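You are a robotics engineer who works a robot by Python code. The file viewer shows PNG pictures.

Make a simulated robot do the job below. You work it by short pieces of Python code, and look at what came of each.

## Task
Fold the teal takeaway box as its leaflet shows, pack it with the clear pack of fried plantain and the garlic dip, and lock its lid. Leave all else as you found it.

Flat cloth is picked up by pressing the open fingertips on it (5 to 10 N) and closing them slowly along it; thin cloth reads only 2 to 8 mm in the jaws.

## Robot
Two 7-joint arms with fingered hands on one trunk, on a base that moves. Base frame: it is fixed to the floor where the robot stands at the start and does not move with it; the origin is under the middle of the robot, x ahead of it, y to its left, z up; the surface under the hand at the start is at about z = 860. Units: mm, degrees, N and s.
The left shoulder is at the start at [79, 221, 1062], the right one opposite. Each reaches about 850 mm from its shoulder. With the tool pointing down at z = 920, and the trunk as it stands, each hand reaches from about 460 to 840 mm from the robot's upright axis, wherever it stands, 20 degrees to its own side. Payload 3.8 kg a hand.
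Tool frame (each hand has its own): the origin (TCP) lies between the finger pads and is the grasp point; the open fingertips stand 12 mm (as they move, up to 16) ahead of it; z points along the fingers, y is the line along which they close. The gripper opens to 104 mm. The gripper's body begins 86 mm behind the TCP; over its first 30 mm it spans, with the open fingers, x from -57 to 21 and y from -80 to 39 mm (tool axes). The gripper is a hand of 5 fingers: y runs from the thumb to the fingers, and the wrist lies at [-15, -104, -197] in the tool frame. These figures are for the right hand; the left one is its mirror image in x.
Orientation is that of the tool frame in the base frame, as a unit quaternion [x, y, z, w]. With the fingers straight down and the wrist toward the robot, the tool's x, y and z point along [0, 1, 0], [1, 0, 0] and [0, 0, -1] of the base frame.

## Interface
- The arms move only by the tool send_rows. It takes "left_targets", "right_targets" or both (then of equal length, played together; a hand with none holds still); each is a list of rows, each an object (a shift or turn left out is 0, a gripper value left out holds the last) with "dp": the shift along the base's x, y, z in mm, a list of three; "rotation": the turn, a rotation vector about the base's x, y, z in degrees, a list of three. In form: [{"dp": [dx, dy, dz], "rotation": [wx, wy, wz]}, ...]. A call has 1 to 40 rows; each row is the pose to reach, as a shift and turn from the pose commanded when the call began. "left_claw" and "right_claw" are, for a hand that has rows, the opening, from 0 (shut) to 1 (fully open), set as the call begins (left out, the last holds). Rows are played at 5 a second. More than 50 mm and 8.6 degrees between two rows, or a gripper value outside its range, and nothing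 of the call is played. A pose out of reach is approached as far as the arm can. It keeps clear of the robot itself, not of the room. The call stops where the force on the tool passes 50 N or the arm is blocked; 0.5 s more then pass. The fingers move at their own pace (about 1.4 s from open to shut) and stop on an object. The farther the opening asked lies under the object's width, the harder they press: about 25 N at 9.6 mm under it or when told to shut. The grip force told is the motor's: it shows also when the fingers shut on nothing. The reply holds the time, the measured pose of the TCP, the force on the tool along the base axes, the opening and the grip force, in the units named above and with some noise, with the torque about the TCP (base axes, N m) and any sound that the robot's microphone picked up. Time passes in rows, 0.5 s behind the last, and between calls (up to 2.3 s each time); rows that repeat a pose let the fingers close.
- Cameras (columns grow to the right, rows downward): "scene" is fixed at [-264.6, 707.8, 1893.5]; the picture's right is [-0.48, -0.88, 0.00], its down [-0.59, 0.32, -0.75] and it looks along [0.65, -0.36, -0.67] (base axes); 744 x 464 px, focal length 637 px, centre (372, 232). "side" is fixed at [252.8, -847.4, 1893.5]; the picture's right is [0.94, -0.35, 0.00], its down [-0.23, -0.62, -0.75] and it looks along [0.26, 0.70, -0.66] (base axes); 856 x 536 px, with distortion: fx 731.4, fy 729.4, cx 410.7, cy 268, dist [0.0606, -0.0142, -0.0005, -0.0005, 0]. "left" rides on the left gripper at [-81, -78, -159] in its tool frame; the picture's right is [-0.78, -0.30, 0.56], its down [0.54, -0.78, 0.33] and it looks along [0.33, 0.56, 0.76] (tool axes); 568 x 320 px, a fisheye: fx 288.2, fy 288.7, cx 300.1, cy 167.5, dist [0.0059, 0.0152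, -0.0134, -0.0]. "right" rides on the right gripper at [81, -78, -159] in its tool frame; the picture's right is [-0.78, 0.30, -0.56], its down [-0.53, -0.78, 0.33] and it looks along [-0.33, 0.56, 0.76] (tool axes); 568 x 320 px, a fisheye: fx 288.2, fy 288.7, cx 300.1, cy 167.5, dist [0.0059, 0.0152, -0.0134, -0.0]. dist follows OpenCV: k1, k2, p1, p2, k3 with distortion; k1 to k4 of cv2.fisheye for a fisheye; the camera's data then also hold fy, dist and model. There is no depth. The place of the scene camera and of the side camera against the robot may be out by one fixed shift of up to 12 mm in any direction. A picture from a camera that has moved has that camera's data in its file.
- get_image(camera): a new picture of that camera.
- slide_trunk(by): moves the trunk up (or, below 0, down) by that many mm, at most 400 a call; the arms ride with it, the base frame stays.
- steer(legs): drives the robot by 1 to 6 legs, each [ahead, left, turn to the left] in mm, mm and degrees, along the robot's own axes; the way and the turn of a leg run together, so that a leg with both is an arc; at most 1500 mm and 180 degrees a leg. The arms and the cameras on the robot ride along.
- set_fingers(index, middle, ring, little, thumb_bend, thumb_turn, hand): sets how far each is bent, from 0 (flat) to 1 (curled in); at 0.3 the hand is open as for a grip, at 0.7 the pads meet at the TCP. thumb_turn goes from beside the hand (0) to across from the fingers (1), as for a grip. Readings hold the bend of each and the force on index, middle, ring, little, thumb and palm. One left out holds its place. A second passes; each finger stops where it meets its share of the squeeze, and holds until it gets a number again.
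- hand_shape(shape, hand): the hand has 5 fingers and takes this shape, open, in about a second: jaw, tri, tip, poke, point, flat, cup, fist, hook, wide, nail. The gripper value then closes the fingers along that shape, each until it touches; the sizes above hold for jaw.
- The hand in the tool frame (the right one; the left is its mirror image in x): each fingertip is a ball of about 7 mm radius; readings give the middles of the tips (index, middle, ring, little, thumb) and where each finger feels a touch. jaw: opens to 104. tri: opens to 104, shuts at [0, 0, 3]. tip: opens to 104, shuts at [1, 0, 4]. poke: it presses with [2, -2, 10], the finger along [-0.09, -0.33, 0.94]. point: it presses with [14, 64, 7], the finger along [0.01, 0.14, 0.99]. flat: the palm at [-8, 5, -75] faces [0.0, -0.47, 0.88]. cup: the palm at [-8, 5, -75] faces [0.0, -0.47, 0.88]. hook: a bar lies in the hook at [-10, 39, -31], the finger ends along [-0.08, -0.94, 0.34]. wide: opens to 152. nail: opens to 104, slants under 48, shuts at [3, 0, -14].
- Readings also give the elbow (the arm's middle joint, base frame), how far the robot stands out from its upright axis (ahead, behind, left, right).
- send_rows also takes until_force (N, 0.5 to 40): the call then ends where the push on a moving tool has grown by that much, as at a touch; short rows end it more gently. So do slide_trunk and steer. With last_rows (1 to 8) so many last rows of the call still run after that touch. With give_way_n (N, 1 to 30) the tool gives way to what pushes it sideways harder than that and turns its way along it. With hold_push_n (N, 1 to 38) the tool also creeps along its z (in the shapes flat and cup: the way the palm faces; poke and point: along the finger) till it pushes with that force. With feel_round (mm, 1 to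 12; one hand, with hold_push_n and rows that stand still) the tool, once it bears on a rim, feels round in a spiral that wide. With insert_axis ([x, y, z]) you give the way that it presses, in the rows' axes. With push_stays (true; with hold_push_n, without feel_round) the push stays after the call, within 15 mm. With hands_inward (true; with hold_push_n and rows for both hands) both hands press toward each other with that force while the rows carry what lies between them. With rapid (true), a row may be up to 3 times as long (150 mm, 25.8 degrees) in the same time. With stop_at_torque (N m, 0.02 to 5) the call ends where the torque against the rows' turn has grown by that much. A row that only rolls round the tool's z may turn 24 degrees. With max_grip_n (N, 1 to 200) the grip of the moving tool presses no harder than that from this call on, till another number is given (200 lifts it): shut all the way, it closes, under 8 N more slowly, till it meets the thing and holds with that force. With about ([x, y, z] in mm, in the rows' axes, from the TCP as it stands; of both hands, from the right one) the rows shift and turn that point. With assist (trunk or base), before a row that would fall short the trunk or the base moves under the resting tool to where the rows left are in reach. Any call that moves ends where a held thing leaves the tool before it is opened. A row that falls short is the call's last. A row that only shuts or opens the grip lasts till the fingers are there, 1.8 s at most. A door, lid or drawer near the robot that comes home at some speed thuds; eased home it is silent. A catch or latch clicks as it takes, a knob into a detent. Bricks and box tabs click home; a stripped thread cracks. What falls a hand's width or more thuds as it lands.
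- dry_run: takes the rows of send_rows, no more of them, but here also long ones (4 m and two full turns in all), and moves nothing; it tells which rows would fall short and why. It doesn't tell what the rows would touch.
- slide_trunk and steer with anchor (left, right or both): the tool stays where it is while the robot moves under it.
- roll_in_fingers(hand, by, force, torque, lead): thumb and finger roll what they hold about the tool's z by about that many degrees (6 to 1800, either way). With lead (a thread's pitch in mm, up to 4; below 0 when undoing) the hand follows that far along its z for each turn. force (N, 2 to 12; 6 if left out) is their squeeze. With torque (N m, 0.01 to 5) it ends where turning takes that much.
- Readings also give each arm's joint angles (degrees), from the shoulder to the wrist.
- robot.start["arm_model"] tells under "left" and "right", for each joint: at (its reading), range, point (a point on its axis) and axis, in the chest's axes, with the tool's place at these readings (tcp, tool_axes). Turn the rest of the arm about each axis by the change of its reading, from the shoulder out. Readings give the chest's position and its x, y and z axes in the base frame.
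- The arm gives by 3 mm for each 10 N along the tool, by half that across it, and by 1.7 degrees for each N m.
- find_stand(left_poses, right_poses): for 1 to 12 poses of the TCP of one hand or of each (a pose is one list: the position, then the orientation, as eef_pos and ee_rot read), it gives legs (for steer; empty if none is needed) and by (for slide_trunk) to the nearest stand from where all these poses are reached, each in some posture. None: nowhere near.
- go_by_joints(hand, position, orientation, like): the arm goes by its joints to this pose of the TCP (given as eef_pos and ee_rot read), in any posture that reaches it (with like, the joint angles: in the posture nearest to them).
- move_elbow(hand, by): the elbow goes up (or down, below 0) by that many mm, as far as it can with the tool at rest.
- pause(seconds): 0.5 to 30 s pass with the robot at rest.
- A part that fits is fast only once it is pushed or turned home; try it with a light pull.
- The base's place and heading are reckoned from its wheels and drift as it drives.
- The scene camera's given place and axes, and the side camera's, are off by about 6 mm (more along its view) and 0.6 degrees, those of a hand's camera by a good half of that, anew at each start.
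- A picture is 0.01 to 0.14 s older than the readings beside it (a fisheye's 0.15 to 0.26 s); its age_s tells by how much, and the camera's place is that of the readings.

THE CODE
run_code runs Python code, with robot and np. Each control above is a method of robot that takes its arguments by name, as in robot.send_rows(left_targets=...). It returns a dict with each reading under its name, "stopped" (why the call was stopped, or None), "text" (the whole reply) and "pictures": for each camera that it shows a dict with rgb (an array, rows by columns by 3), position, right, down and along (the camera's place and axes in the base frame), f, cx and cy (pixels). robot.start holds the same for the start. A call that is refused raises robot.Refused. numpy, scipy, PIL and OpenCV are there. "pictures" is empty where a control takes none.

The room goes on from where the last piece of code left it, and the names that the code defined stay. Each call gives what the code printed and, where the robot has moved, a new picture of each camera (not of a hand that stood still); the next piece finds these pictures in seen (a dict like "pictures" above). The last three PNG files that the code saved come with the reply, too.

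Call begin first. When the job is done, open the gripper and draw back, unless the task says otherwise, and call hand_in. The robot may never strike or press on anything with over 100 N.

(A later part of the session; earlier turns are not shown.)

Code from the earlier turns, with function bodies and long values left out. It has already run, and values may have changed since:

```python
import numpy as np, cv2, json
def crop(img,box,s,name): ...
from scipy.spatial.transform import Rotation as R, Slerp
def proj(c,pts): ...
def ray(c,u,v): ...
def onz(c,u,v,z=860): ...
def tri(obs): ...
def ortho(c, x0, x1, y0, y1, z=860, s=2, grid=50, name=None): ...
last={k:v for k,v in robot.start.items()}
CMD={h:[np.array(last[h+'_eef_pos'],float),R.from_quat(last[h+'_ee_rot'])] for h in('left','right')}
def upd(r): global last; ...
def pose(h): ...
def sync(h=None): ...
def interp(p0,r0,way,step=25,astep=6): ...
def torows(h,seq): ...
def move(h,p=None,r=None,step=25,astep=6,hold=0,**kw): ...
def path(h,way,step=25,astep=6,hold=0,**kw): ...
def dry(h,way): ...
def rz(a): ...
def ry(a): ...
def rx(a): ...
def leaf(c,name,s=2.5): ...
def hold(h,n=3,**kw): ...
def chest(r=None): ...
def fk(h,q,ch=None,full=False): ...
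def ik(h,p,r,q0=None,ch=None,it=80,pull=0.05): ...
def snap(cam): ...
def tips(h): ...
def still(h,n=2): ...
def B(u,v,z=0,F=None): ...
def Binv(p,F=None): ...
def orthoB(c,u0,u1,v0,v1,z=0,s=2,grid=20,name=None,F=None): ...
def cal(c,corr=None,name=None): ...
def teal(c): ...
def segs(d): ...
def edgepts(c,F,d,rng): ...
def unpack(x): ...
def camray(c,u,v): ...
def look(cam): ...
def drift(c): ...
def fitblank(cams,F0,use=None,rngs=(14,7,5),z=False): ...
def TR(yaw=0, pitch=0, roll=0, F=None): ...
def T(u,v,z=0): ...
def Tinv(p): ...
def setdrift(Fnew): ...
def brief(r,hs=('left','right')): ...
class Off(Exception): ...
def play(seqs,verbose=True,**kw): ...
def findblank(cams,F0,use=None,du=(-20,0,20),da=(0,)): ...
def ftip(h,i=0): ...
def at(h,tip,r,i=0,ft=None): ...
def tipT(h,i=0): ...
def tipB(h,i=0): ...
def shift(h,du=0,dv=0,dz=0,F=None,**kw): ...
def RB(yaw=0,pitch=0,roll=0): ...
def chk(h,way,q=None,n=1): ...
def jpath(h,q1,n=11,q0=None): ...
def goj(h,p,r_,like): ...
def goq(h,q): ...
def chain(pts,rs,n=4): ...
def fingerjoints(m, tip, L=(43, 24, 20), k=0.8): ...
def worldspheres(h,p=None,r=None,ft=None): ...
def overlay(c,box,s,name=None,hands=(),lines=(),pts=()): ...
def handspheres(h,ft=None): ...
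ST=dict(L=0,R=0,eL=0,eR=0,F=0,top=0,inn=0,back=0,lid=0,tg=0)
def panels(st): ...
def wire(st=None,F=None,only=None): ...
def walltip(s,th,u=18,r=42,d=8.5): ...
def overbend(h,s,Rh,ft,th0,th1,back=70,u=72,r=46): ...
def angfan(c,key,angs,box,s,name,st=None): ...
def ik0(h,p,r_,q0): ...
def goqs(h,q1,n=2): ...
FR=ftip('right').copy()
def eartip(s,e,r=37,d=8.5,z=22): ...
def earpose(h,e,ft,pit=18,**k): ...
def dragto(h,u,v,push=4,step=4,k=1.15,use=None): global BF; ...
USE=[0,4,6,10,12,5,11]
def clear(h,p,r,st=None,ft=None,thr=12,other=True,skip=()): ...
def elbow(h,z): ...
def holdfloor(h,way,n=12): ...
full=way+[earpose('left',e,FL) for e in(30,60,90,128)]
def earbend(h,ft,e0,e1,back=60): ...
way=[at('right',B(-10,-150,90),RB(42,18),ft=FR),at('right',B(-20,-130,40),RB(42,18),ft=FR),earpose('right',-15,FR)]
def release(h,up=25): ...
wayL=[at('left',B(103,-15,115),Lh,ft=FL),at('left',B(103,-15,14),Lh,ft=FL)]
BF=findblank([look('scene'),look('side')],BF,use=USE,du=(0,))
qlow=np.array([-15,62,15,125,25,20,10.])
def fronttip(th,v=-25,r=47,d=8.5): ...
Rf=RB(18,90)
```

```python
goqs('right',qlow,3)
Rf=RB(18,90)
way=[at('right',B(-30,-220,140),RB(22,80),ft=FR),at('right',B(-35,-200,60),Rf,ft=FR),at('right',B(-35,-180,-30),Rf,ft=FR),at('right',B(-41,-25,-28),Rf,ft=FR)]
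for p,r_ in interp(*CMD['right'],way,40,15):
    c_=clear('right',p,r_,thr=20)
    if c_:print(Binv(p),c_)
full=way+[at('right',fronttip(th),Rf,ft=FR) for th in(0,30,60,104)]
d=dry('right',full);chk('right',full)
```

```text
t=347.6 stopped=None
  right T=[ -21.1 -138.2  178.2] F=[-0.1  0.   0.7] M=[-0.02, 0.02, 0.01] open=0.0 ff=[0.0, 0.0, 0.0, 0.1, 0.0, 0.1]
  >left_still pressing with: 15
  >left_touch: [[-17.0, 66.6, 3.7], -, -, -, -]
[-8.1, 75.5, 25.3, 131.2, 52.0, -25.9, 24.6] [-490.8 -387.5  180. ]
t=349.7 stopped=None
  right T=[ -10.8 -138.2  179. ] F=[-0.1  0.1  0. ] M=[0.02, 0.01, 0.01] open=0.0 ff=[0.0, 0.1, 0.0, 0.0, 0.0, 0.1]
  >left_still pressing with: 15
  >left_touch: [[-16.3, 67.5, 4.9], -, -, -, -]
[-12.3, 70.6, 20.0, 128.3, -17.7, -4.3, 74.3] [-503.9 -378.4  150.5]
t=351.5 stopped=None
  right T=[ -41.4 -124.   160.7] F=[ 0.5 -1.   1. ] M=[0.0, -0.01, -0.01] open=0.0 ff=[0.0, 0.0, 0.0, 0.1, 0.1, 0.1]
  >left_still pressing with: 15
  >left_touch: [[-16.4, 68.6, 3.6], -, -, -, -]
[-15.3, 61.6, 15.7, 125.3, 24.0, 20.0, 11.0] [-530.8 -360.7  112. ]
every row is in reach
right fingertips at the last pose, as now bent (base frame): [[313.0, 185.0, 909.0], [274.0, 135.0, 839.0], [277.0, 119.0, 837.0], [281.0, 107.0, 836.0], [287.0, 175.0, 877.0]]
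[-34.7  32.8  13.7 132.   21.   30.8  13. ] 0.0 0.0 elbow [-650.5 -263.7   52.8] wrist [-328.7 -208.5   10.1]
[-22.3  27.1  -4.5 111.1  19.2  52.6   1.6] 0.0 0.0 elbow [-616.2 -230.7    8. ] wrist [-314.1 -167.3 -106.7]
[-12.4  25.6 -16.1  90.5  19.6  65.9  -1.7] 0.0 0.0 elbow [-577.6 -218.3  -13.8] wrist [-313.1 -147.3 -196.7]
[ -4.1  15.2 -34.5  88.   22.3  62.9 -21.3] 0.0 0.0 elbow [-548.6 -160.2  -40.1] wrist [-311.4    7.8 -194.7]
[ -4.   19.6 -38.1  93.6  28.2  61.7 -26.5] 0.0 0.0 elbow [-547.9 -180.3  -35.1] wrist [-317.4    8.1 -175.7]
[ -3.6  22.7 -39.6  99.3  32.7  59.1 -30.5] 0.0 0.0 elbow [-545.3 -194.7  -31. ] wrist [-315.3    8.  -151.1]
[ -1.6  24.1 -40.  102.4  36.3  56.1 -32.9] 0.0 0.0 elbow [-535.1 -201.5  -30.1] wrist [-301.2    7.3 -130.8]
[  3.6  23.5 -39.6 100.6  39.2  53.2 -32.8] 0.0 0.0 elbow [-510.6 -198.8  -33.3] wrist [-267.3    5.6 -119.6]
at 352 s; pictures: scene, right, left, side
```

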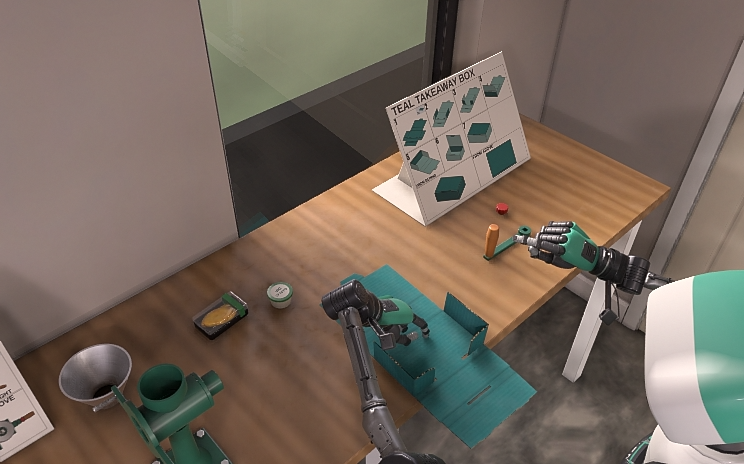

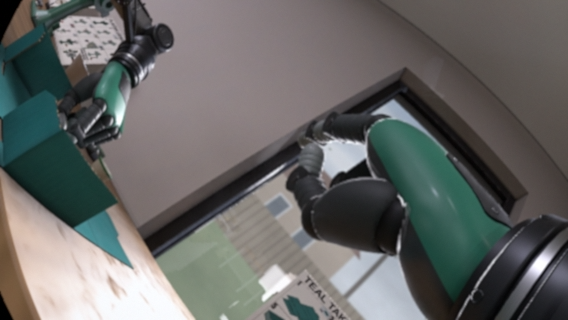

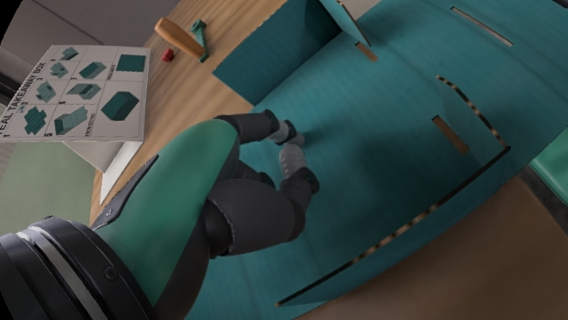

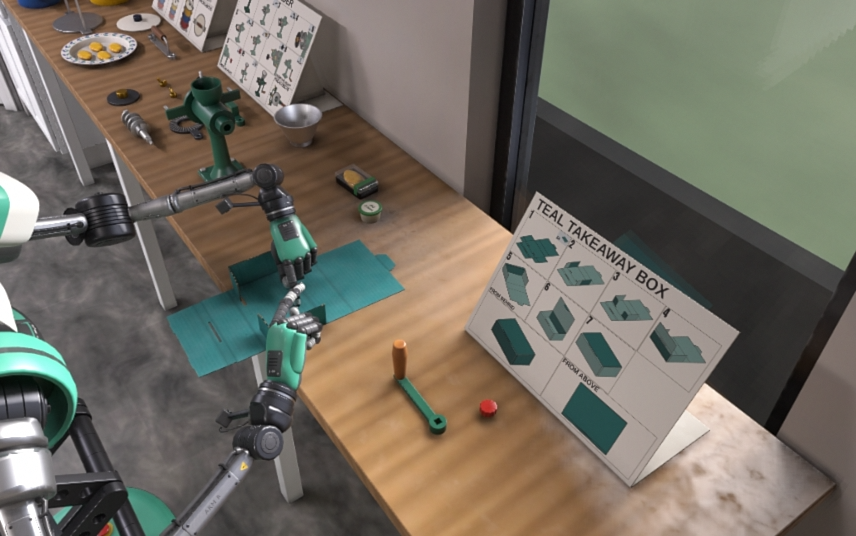

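```python
print(ftip('left'),tipB('left'),last['left_bend'])
path('right',way,step=30,hold=1)
r=play({'right':[at('right',fronttip(th),Rf,ft=FR) for th in np.linspace(-20,20,9)[1:]]+[at('right',fronttip(20),Rf,ft=FR)]*2})
assert r['right_finger forces'][0]<5
r=play({'right':[at('right',fronttip(th),Rf,ft=FR) for th in np.linspace(20,45,6)[1:]]+[at('right',fronttip(45),Rf,ft=FR)]*2})
print(ftip('left'),tipB('left'))
overlay(look('side'),(150,200,420,420),4,'a.png',lines=wire({**ST,'F':45}));
```

```text
[-13.2  63.8  -0.6] [104.1 -17.2   4.9] [0.29, 1.0, 1.0, 1.0, 0.99, 0.87]
t=356.8 stopped=None
  right T=[-124.9   75.1  -91.9] F=[-0.2 -0.5 -0.8] M=[-0.01, -0.01, -0.01] open=0.0 ff=[0.0, 0.0, 0.1, 0.1, 0.0, 0.0]
  >left_still pressing with: 15
  >left_touch: [[-16.4, 65.5, 5.4], -, -, -, -]
t=359.1 stopped=None
  right T=[-131.2   75.5  -54.6] F=[ 0.1  1.3 -2.7] M=[-0.09, -0.05, -0.03] open=95.7 ff=[2.2, 0.0, 0.0, 0.1, 0.0, 0.0]
  >left_mean force: [-0.85, 1.41, 15.12]
  >left_still pressing with: 15
  >left_touch: [[-14.9, 67.0, 5.1], -, -, -, -]
  >right_mean force: [-1.0, 0.45, -2.11]
  >right_touch: [[10.1, 67.2, 5.9], -, -, -, -]
t=361.8 stopped=None
  right T=[-122.    74.9  -36.9] F=[-1.8  0.4 -0.2] M=[-0.03, -0.16, 0.03] open=0.0 ff=[1.4, 0.0, 0.0, 0.1, 0.1, 0.0]
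  >left_mean force: [-0.1, 1.31, 15.27]
  >left_still pressing with: 15
  >left_touch: [[-15.8, 66.3, 5.6], -, -, -, -]
  >right_mean force: [-1.23, -0.07, -1.01]
  >right_touch: [[10.8, 70.7, 5.3], -, -, -, -]
[-14.1  62.6   0.3] [102.6 -16.9   3.9]
at 362 s; pictures: scene, right, left, side, a.png
```

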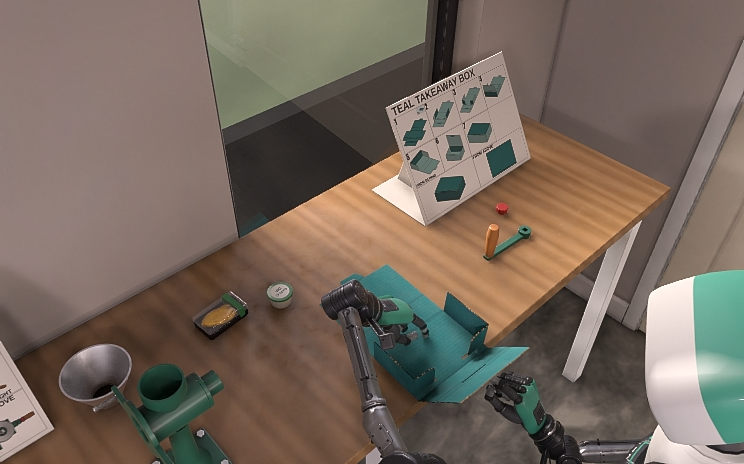

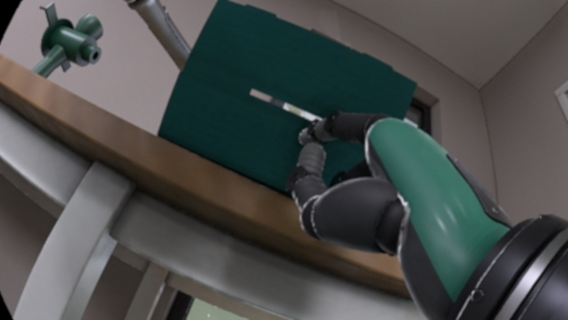

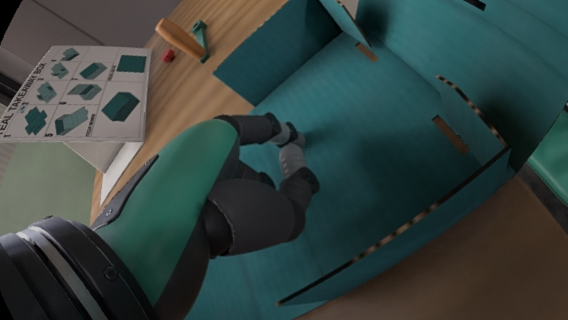

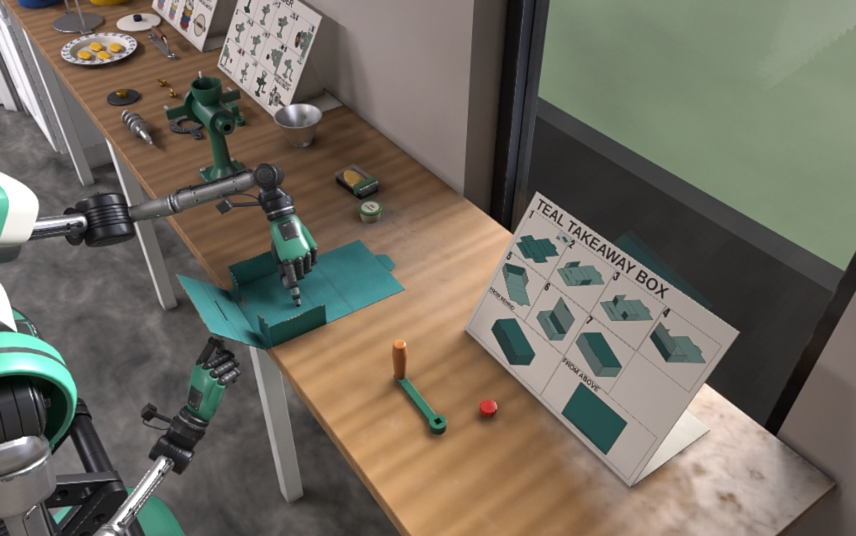

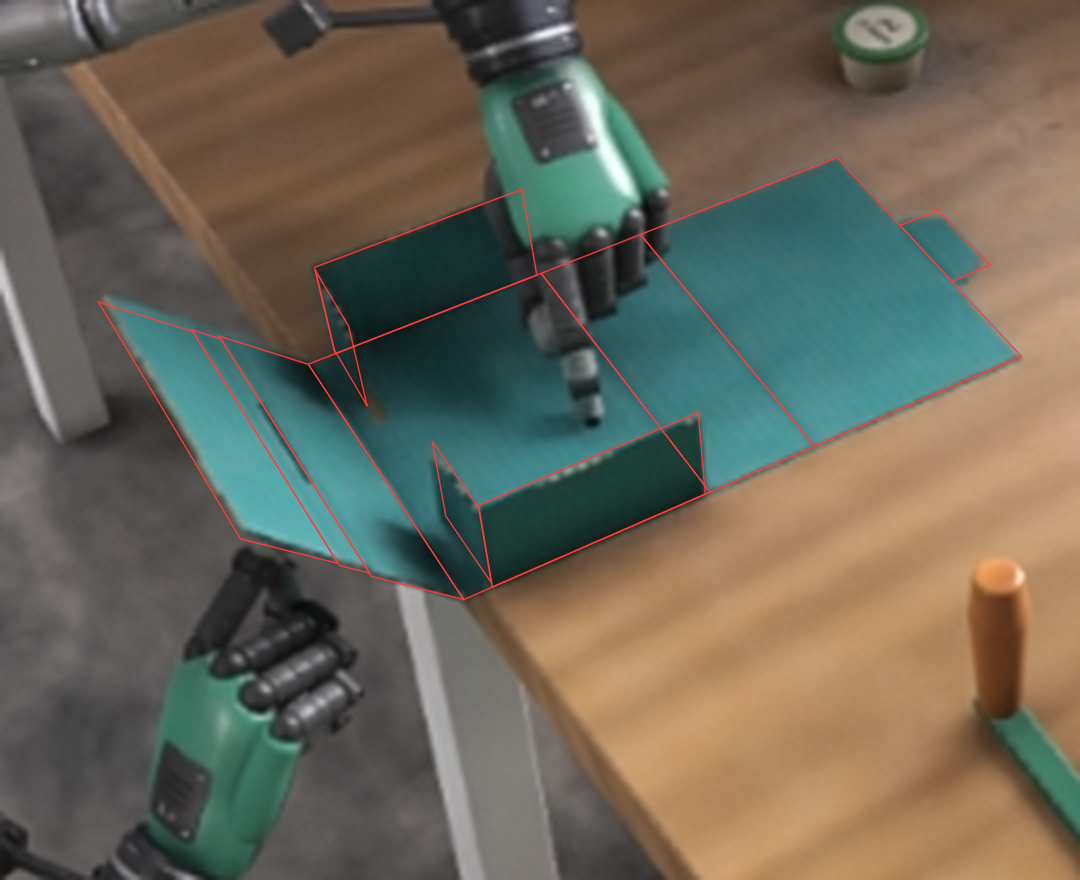

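```python
r=play({'right':[at('right',fronttip(th),Rf,ft=FR) for th in np.linspace(45,92,12)[1:]]+[at('right',fronttip(92),Rf,ft=FR)]*2})
assert r['right_finger forces'][0]<3
r=play({'right':[at('right',fronttip(th),Rf,ft=FR) for th in np.linspace(92,102,4)[1:]]+[at('right',fronttip(102),Rf,ft=FR)]*2})
print(tipB('right'))
overlay(look('side'),(190,200,400,380),5,'a.png',lines=wire({**ST,'F':102}))
overlay(look('left'),(280,0,568,320),3.5,'b.png',lines=wire({**ST,'F':102}));
```

```text
t=364.8 stopped=None
  right T=[-90.5  72.6 -15.5] F=[-1.8 -0.1  0.6] M=[0.06, -0.12, 0.05] open=0.0 ff=[1.4, 0.0, 0.0, 0.0, 0.1, 0.1]
  >left_mean force: [-0.01, 1.03, 15.6]
  >left_still pressing with: 15
  >left_touch: [[-16.7, 65.8, 4.8], -, -, -, -]
  >right_mean force: [-1.31, 0.06, 0.52]
  >right_touch: [[12.3, 62.9, 6.3], -, -, -, -]
t=365.9 stopped=None
  right T=[-80.7  72.8 -14.6] F=[-0.3  0.6  0.2] M=[-0.02, -0.12, -0.01] open=95.6 ff=[1.4, 0.0, 0.0, 0.1, 0.0, 0.0]
  >left_mean force: [-0.11, 1.69, 15.08]
  >left_still pressing with: 15
  >left_touch: [[-16.8, 65.6, 4.5], -, -, -, -]
  >right_mean force: [-1.53, -0.31, 0.16]
  >right_touch: [[11.4, 60.3, 5.4], -, -, -, -]
[  2.5 -23.5  47. ]
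at 366 s; pictures: scene, right, side, a.png, b.png
```

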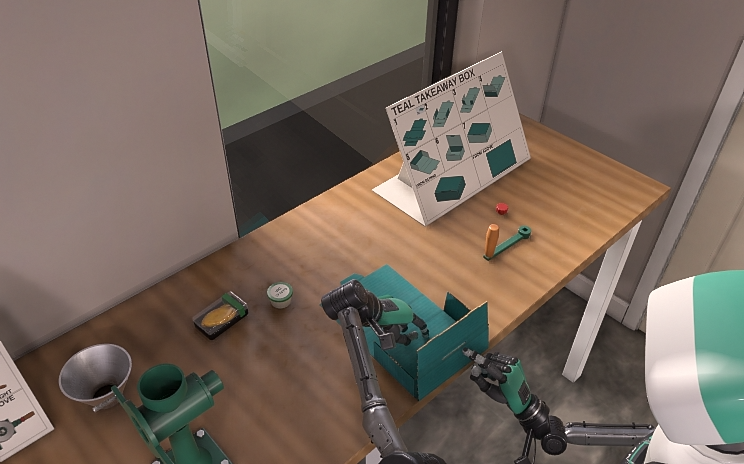

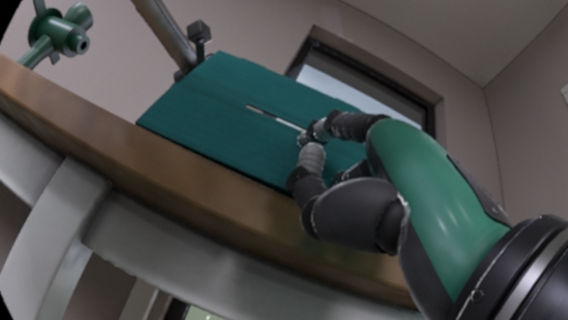

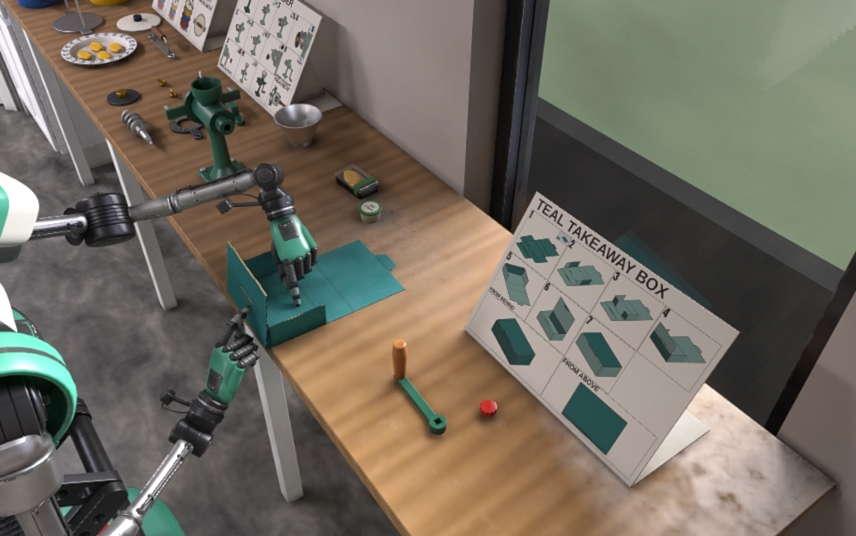

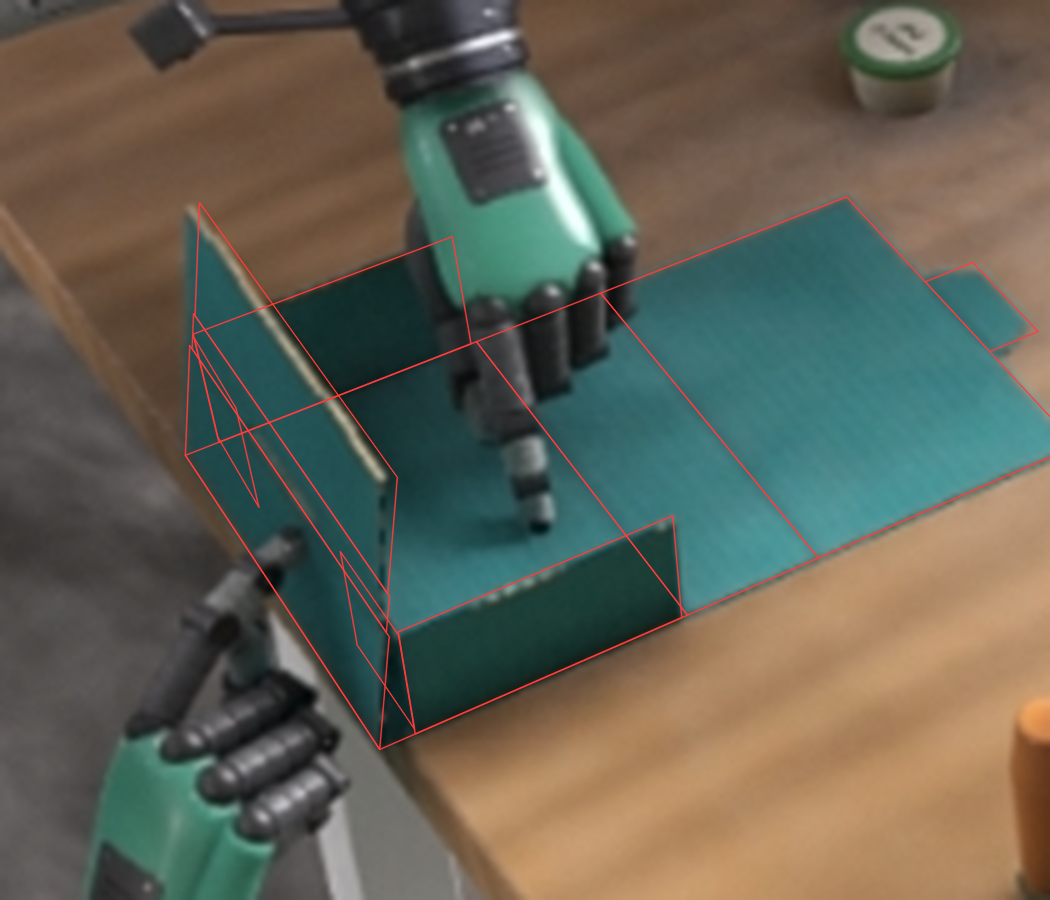

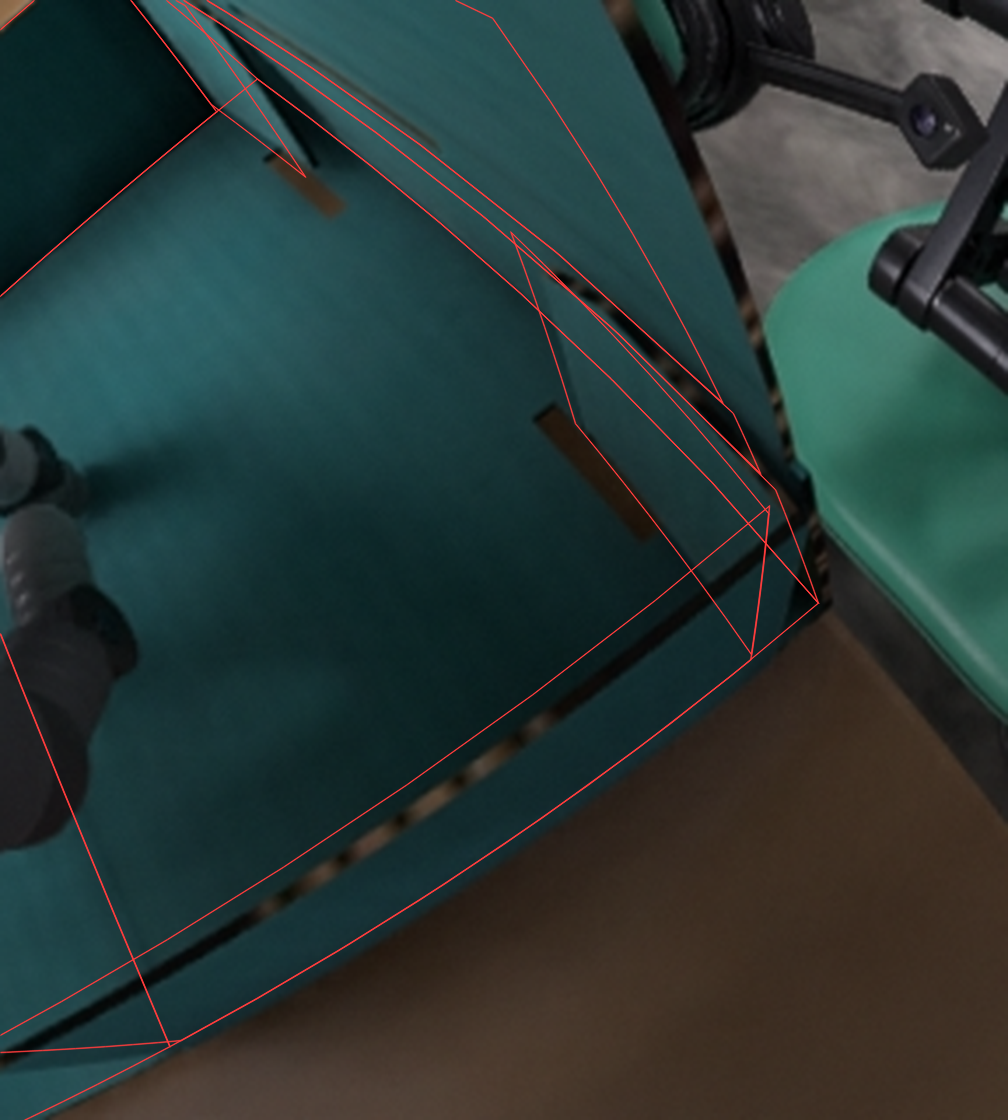

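```python
r=play({'right':[at('right',fronttip(th),Rf,ft=FR) for th in np.linspace(102,45,10)[1:]]+[at('right',fronttip(45),Rf,ft=FR)]*2})
angs=(55,60,65,70)
L=[]
for a in angs:L+=wire({**ST,'F':a},only=['inn'])
overlay(look('side'),(160,200,370,380),5,'a.png',lines=L)
ST['F']=62
way=[at('right',B(-42,-170,25),Rf,ft=FR),at('right',B(-35,-200,70),Rf,ft=FR),at('right',B(-20,-220,150),RB(22,80),ft=FR),(T(-40,-123,158),R.from_matrix(fk('right',qlow)[1]))]
for p,r_ in interp(*CMD['right'],way,20,15):
    c_=clear('right',p,r_,thr=10)
    if c_:print(Binv(p),c_)
path('right',way,step=30);print(last['right_joint angles'])
pR,rR=B(-110,-130,150),RB(0,0)
qR=ik0('right',pR,rR,[30,65,0,130,65,-80,20]);jpath('right',qR,7)
```

```text
t=368.5 stopped=None
  right T=[-121.3   74.9  -36.1] F=[ 0.2  0.1 -0.9] M=[0.0, -0.01, 0.0] open=95.6 ff=[0.0, 0.1, 0.0, 0.0, 0.1, 0.1]
  >left_mean force: [-0.22, 0.8, 15.24]
  >left_still pressing with: 15
  >left_touch: [[-17.0, 67.0, 5.3], -, -, -, -]
  >right_mean force: [-0.29, -0.03, -0.42]
t=372.1 stopped=None
  right T=[ -39.2 -122.2  157.3] F=[ 0.3  0.1 -0.1] M=[0.0, -0.03, -0.01] open=95.6 ff=[0.1, 0.0, 0.1, 0.1, 0.0, 0.0]
  >left_still pressing with: 15
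  >left_touch: [[-16.0, 66.0, 4.7], -, -, -, -]
[-34.2, 80.0, 25.4, 124.8, 61.9, 31.6, -18.6]
[  83.3   53.7  -47.4  142.    69.  -113.    81. ] 27.6 6.1 elbow [-311.7 -323.4  207. ]
0.0 tcp [ -39.5 -122.9  158.1] tip [-42.2 -80.7 204.7] cam [-220.4 -149.5   90.9] wrist [-219.  -251.5  122.2] elbow [-507.2 -391.1  199. ]
0.2 tcp [-32.7 -97.  136.7] tip [-18.3 -60.6 185.9] cam [-225.5 -125.   137.4] wrist [-212.1 -229.8  153. ] elbow [-501.4 -385.8  173. ]
0.3 tcp [-43.5 -58.5 124.4] tip [-12.3 -27.  169. ] cam [-223.4  -93.5  190.3] wrist [-205.7 -198.7  188.3] elbow [-479.1 -377.9  149. ]
0.5 tcp [-70.6 -17.7 121.4] tip [-25.8  11.7 154.3] cam [-218.8  -55.2  242. ] wrist [-204.5 -160.3  229.9] elbow [-442.4 -367.5  135.4]
0.7 tcp [-108.5    8.9  124.3] tip [-54.6  36.6 141.2] cam [-218.3  -11.1  283.9] wrist [-214.1 -117.4  275.8] elbow [-396.6 -354.7  138.6]
0.8 tcp [-147.1    7.8  132.3] tip [-87.6  28.2 134.6] cam [-225.5   32.   309. ] wrist [-237.8  -73.3  320.1] elbow [-349.9 -339.9  162.6]
1.0 tcp [-177.6  -24.9  153.8] tip [-114.9  -20.9  151.3] cam [-236.7   60.8  318.3] wrist [-274.8  -31.7  355.2] elbow [-311.7 -323.4  207. ]
at 372 s; pictures: scene, right, side, a.png
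```

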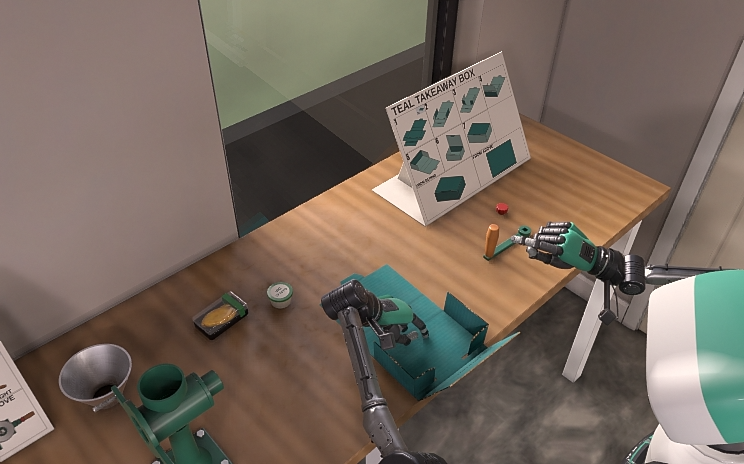

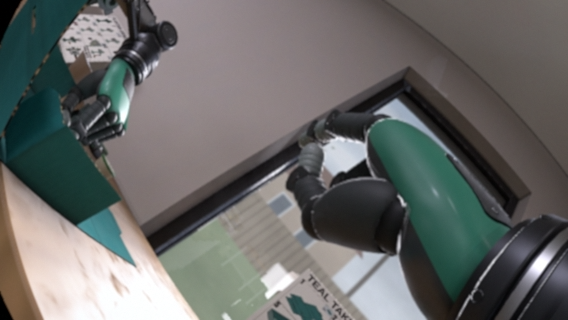

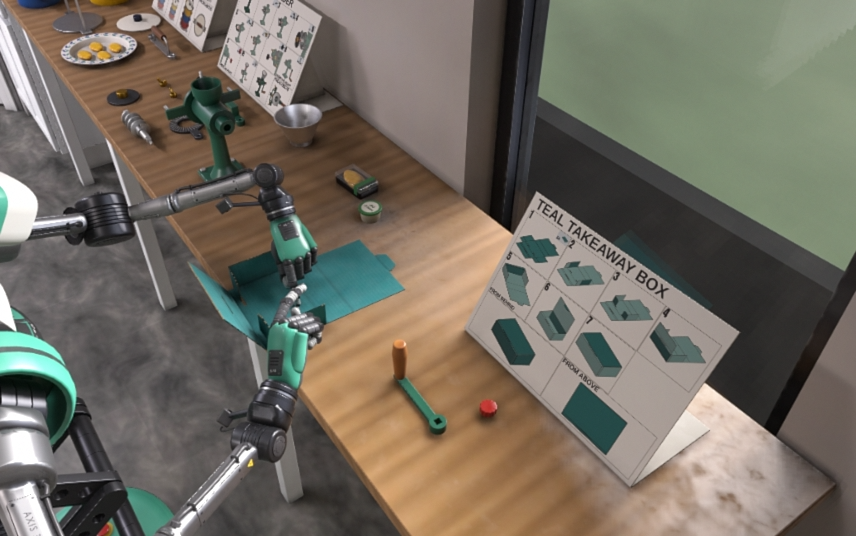

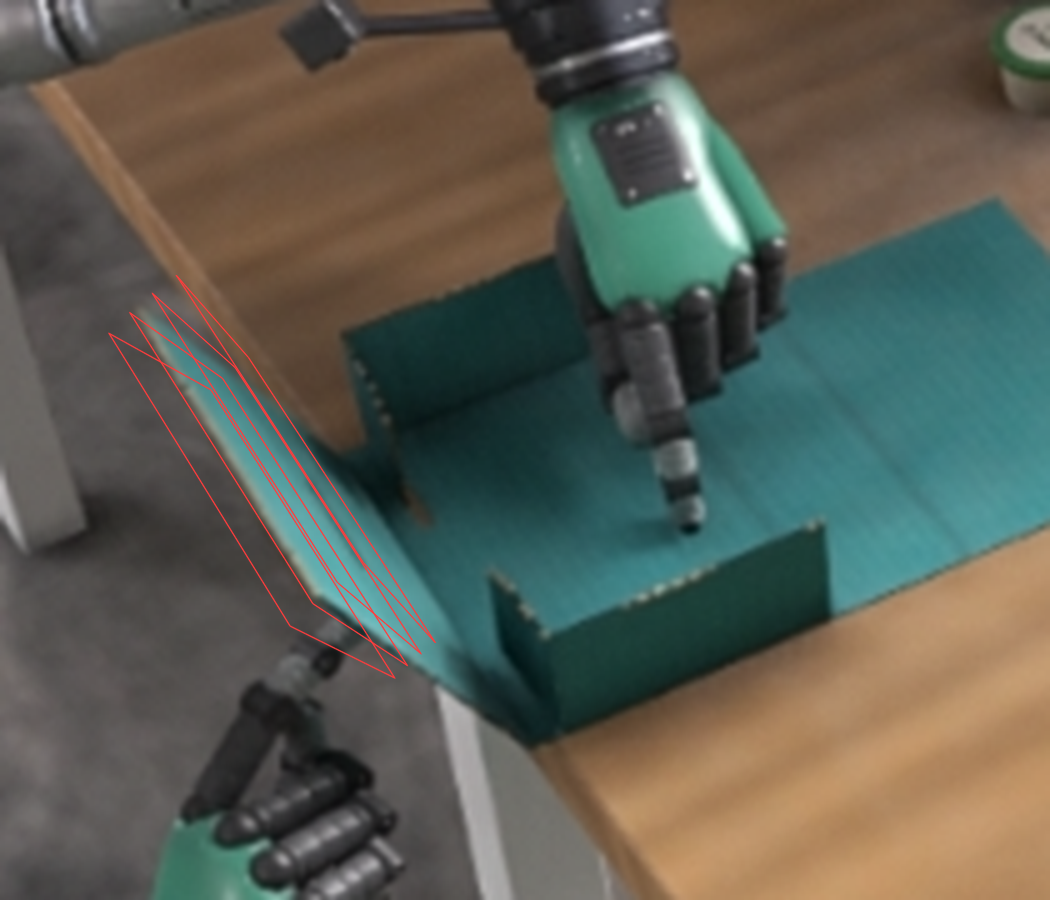

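```python
ST['F']=61
def jawft(op):
    y=7+op/2
    return np.array([[6,y,3],[-11,y,4],[-28,y+1,0],[-43,y,-16],[0,-y-1,2.]])
Rj=RB(0,0);VJ=-15
q=[70,50,-45,130,65,-90,60]
for u,z,op in((-85,150,50),(-85,95,50),(-30,100,50),(0,105,104),(40,98,104),(64,63,104),(56,34,60),(26,16,20)):
    p=B(u-7-op/2,VJ,z+3);q=ik0('right',p,Rj,q);print('   ',clear('right',p,Rj,ft=jawft(op),thr=25,skip=('F','top','inn','TABLE')))
pR,rR=B(-60,-130,175),RB(10,0)
qR=ik0('right',pR,rR,[60,60,-30,130,65,-90,40]);jpath('right',qR,7)
```

```text
[ 104.2   29.2  -70.5  135.6   70.2 -113.   100. ] 0.0 0.0 elbow [-232.1 -219.   270.9]
    []
[  99.4   30.8  -78.2  138.8   61.3 -109.3  102.4] 0.0 0.0 elbow [-233.7 -225.4  244.9]
    []
[  99.7   33.1  -78.5  130.4   59.1 -103.5   93.2] 0.0 0.0 elbow [-239.  -236.   246.3]
    []
[ 100.2   33.   -78.   129.7   59.7 -103.6   92.5] 0.0 0.0 elbow [-238.9 -235.8  248.5]
    []
[ 99.5  33.4 -79.3 123.2  57.2 -99.   87. ] 0.0 0.0 elbow [-239.7 -237.4  244.8]
    []
[ 96.5  33.6 -82.8 119.6  52.3 -94.   85.3] 0.0 0.0 elbow [-240.5 -238.1  229.6]
    ['HAND:index12 20']
[ 94.1  33.5 -85.4 116.9  48.6 -90.3  84.9] 0.0 0.0 elbow [-241.1 -237.4  217.5]
    ['HAND:index8 15']
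[ 92.5  33.8 -87.1 118.7  46.3 -89.9  86.9] 0.0 0.0 elbow [-242.9 -238.8  209.5]
    ['floor:middle12 8', 'eR:little12 5']
[  74.9   47.5  -35.9  137.5   64.7 -112.    59.4] 0.0 0.0 elbow [-299.7 -304.4  175.1]
0.0 tcp [ -39.5 -122.9  158.1] tip [-42.2 -80.7 204.7] cam [-220.4 -149.5   90.9] wrist [-219.  -251.5  122.2] elbow [-507.2 -391.1  199. ]
0.2 tcp [ -27.1 -111.   138.2] tip [-13.8 -72.6 186.2] cam [-220.5 -132.7  130.8] wrist [-211.6 -236.8  152.3] elbow [-505.2 -384.9  169.4]
0.3 tcp [-29.7 -83.4 126.5] tip [ -1.5 -49.1 171. ] cam [-216.3 -106.1  177.5] wrist [-203.  -211.6  186.3] elbow [-485.1 -375.1  140.2]
0.5 tcp [-47.4 -46.6 125.4] tip [ -7.1 -14.2 161.3] cam [-211.5  -71.5  227.3] wrist [-197.5 -177.3  227.6] elbow [-448.1 -361.9  120.1]
0.7 tcp [-78.3 -14.8 133.6] tip [-29.4  17.4 156.7] cam [-212.   -30.   274.4] wrist [-201.1 -136.1  275.9] elbow [-399.3 -345.4  116.7]
0.8 tcp [-116.    -2.4  149.1] tip [-61.3  27.3 158.5] cam [-222.    14.7  311.6] wrist [-219.4  -90.8  326.7] elbow [-346.6 -326.2  134.7]
1.0 tcp [-152.9  -16.8  175. ] tip [-93.3   3.6 175. ] cam [-240.3   53.9  334. ] wrist [-254.5  -44.6  372.3] elbow [-299.7 -304.4  175.1]
at 372 s; pictures: none, as the robot has not moved
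```

```python
pR,rR=B(-10,-190,185),RB(15,10)
qR=ik0('right',pR,rR,[70,55,-35,130,65,-90,45]);jpath('right',qR,7)
goqs('right',qR,3)
upd(robot.hand_shape(shape='jaw',hand='right'))
r=hold('right',5,right_claw=0.45);print(last['right_fingertips'])
Rj=RB(10,10);VJ=-3
def jawpose(u,z,op,Rj_=None,v=None):
    Rj_=Rj_ or Rj
    return at('right',B(u,VJ if v is None else v,z),Rj_,ft=np.array([-11,7+op/2,4.]))
way=[jawpose(-40,185,47,v=-120),jawpose(-85,170,47,v=-20),jawpose(-85,95,47)]
for p,r_ in interp(*CMD['right'],way,20,15):
    c_=clear('right',p,r_,thr=20)
    if c_:print(Binv(p),c_)
full=way+[jawpose(-20,100,47),jawpose(10,105,104),jawpose(64,63,104,RB(5,3)),jawpose(26,16,20,RB(3,0))]
dry('right',full);chk('right',full)
```

```text
[ 65.4  67.8 -27.5 136.1  67.2 -86.9  44. ] 0.0 0.0 elbow [-383.6 -366.2  195.2]
0.0 tcp [ -39.5 -122.9  158.1] tip [-42.2 -80.7 204.7] cam [-220.4 -149.5   90.9] wrist [-219.  -251.5  122.2] elbow [-507.2 -391.1  199. ]
0.2 tcp [ -26.4 -106.4  152.2] tip [-17.8 -65.4 199.1] cam [-218.1 -133.7  131.1] wrist [-208.4 -236.4  158.3] elbow [-499.2 -388.6  185.1]
0.3 tcp [-24.7 -89.3 149.8] tip [ -4.4 -49.6 194.2] cam [-216.1 -114.6  175. ] wrist [-201.5 -218.1  196.6] elbow [-484.1 -385.5  173.2]
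0.5 tcp [-33.5 -73.9 151.5] tip [ -2.2 -35.4 190.1] cam [-214.9  -92.8  219.8] wrist [-199.5 -197.   237.2] elbow [-462.8 -381.6  166.2]
0.7 tcp [-51.5 -64.4 157.4] tip [-10.3 -27.7 187.5] cam [-215.6  -68.8  262.2] wrist [-204.1 -173.5  279.4] elbow [-437.  -377.1  166.5]
0.8 tcp [-76.3 -65.2 168. ] tip [-26.6 -32.3 188.1] cam [-218.9  -44.2  299. ] wrist [-216.3 -148.5  321.5] elbow [-409.5 -371.9  175.9]
1.0 tcp [-105.9  -79.2  185. ] tip [-49.3 -53.9 195.7] cam [-225.1  -22.   328. ] wrist [-236.7 -122.7  361.2] elbow [-383.6 -366.2  195.2]
t=373.8 stopped=None
  right T=[-24.7 -88.9 148.6] F=[-0.2  0.5  0.4] M=[-0.02, -0.02, -0.02] open=95.6 ff=[0.1, 0.0, 0.1, 0.0, 0.1, 0.1]
  >left_still pressing with: 15
  >left_touch: [[-16.1, 66.7, 5.5], -, -, -, -]
[-1.9, 75.9, 8.8, 128.9, 61.5, -7.9, 4.2] [-482.6 -383.4  174.7]
t=375.5 stopped=None
  right T=[-51.2 -64.8 156.7] F=[ 0.2 -0.   0.3] M=[-0.01, 0.0, -0.01] open=95.6 ff=[0.0, 0.0, 0.1, 0.0, 0.0, 0.1]
  >left_still pressing with: 15
  >left_touch: [[-16.0, 66.5, 4.9], -, -, -, -]
[33.6, 74.1, -11.8, 132.4, 65.9, -45.7, 24.3] [-439.5 -379.1  176.1]
t=377.2 stopped=None
  right T=[-104.1  -80.5  183.7] F=[ 0.3 -0.1  0.3] M=[0.03, -0.03, 0.01] open=95.6 ff=[0.0, 0.1, 0.0, 0.1, 0.0, 0.0]
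  >left_still pressing with: 15
  >left_touch: [[-16.2, 66.7, 5.5], -, -, -, -]
[66.9, 68.7, -28.3, 136.1, 68.1, -86.2, 44.2] [-381.4 -367.9  198.4]
t=380.4 stopped=None
  right T=[-105.9  -80.1  184.1] F=[-0.3  0.3  0.7] M=[0.02, 0.04, -0.03] open=47.0 ff=[0.1, 0.0, 0.0, 0.0, 0.0, 0.0]
  >left_mean force: [-0.02, 0.97, 15.2]
  >left_still pressing with: 15
  >left_touch: [[-17.2, 67.4, 4.8], -, -, -, -]
  >right_mean force: [0.01, 0.1, 0.07]
[[5.6, 30.2, 4.6], [-10.8, 30.8, 4.7], [-26.6, 30.9, -0.3], [-42.5, 33.2, -11.9], [0.0, -31.3, 4.1]]
[-117.2   -1.8  112.4] ['inn:middle10 14']
[-117.2    2.5   93.6] ['inn:ring8 4']
right hand would fall short: row 1, 2, 3 (row 1: joint 4 at its end (1 is at the shoulder); short by 24.0 mm and 1.0 degrees; another posture of the arm reaches the last pose; with assist the robot looks for a place from which the rows are in reach)
right fingertips at the last pose, as now bent (base frame): [[337.0, 230.0, 878.0], [342.0, 214.0, 878.0], [346.0, 198.0, 882.0], [352.0, 184.0, 894.0], [279.0, 209.0, 879.0]]
[ 98.5  60.4 -58.2 142.   67.9 -95.8  71.7] 20.1 3.6 elbow [-332.2 -342.   250.4] wrist [-279.9  -38.5  367.1]
[119.2  36.3 -79.1 142.   69.6 -98.8  96.9] 4.8 0.8 elbow [-260.9 -250.   326.2] wrist [-334.    70.4  347. ]
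[111.2  31.4 -90.3 142.   53.8 -98.4 103.7] 13.8 2.3 elbow [-238.4 -227.2  288.7] wrist [-325.1   90.1  272.1]
[105.   35.2 -86.5 135.   49.4 -93.4  90.7] 0.0 0.0 elbow [-244.  -244.5  261.5] wrist [-272.5   83.3  274.9]
[102.8  36.3 -84.7 135.3  48.4 -93.9  89. ] 0.0 0.0 elbow [-246.2 -249.3  252.6] wrist [-270.4   78.3  274.9]
[ 97.7  32.5 -84.6 120.5  49.6 -90.8  83.9] 0.0 0.0 elbow [-237.  -232.3  229.8] wrist [-196.1   93.4  255.5]
[ 91.4  30.5 -85.1 116.7  45.8 -90.3  84.3] 0.0 0.0 elbow [-235.5 -222.9  200.1] wrist [-182.   101.5  217.3]
at 380 s; pictures: scene, right, left, side
```

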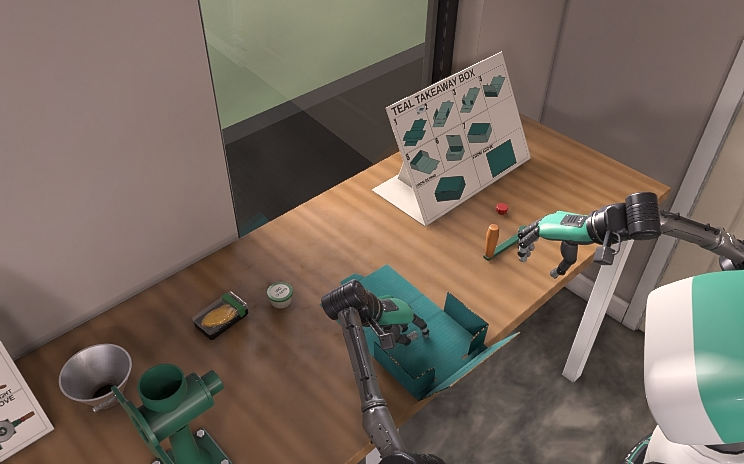

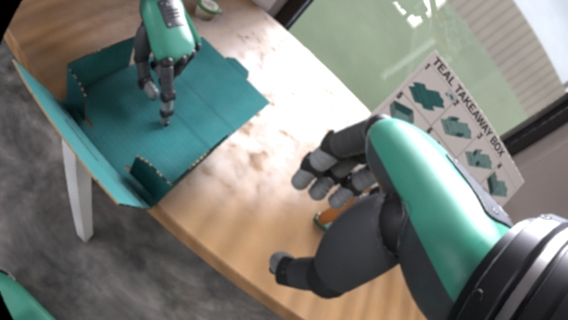

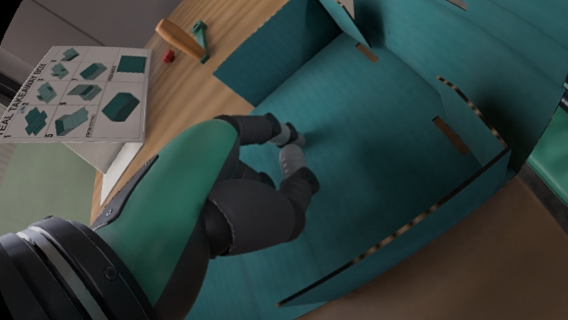

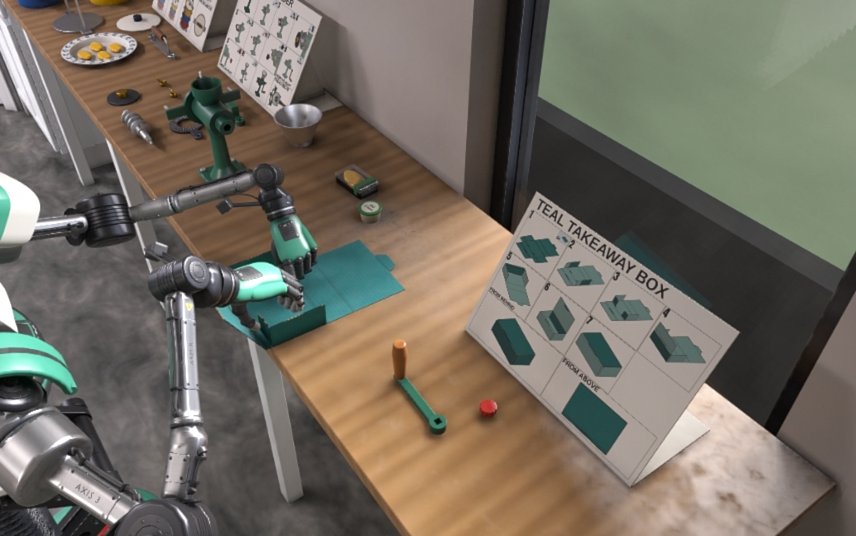

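```python
Rj=RB(10,8)
way=[jawpose(15,185,47,v=-120),jawpose(-20,180,47,v=-10),jawpose(-90,165,47,v=40),jawpose(-90,98,47,v=40)]
for p,r_ in interp(*CMD['right'],way,20,15):
    c_=clear('right',p,r_,thr=20)
    if c_:print(Binv(p),c_)
full=way+[jawpose(-20,100,47,v=10),jawpose(10,105,104),jawpose(64,63,104,RB(5,3)),jawpose(26,16,20,RB(3,0))]
d=dry('right',full);chk('right',full)
if 'every row' in d['text']:
    path('right',way,step=25,hold=1);print(last['right_joint angles'])
```

```text
[-122.2   45.5  114.5] ['inn:middle10 18']
[-122.2   45.5   97.7] ['inn:ring8 9']
every row is in reach
right fingertips at the last pose, as now bent (base frame): [[337.0, 230.0, 878.0], [342.0, 214.0, 878.0], [346.0, 198.0, 882.0], [352.0, 184.0, 894.0], [279.0, 209.0, 879.0]]
[ 96.1  56.4 -59.3 134.3  64.7 -93.5  63.9] 0.0 0.0 elbow [-315.2 -329.4  241.5] wrist [-237.3  -34.6  365.6]
[113.5  35.6 -77.4 130.3  65.6 -96.   84.4] 0.0 0.0 elbow [-252.1 -246.9  303.4] wrist [-266.7   77.1  360.6]
[124.2  22.6 -84.  133.2  72.1 -96.8 102.6] 0.0 0.0 elbow [-242.1 -185.5  355.5] wrist [-334.2  130.5  345.6]
[116.6  21.2 -91.9 136.5  60.  -96.3 107.8] 0.0 0.0 elbow [-226.2 -178.2  317. ] wrist [-334.2  130.5  278.6]
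[107.8  32.2 -88.  131.9  53.2 -92.2  91.7] 0.0 0.0 elbow [-238.1 -231.   274.3] wrist [-265.7   97.1  280.6]
[104.7  36.2 -85.1 134.   52.1 -92.9  88.7] 0.0 0.0 elbow [-246.6 -249.1  260.9] wrist [-264.4   79.1  281.7]
[ 98.2  32.5 -85.1 120.5  49.9 -90.5  84.2] 0.0 0.0 elbow [-237.  -232.4  231.9] wrist [-196.1   93.4  255.5]
[ 91.6  30.5 -85.3 116.7  45.9 -90.2  84.4] 0.0 0.0 elbow [-235.4 -223.   200.8] wrist [-182.   101.5  217.3]
t=384.1 stopped=None
  right T=[-207.2  161.9   98.2] F=[-0.1  0.2 -0.3] M=[0.01, -0.04, 0.0] open=47.2 ff=[0.0, 0.0, 0.1, 0.0, 0.1, 0.1]
  >left_still pressing with: 15
  >left_touch: [[-16.4, 67.0, 5.4], -, -, -, -]
[112.5, 21.0, -89.8, 136.7, 57.7, -99.3, 106.5]
at 384 s; pictures: scene, right, left, side
```

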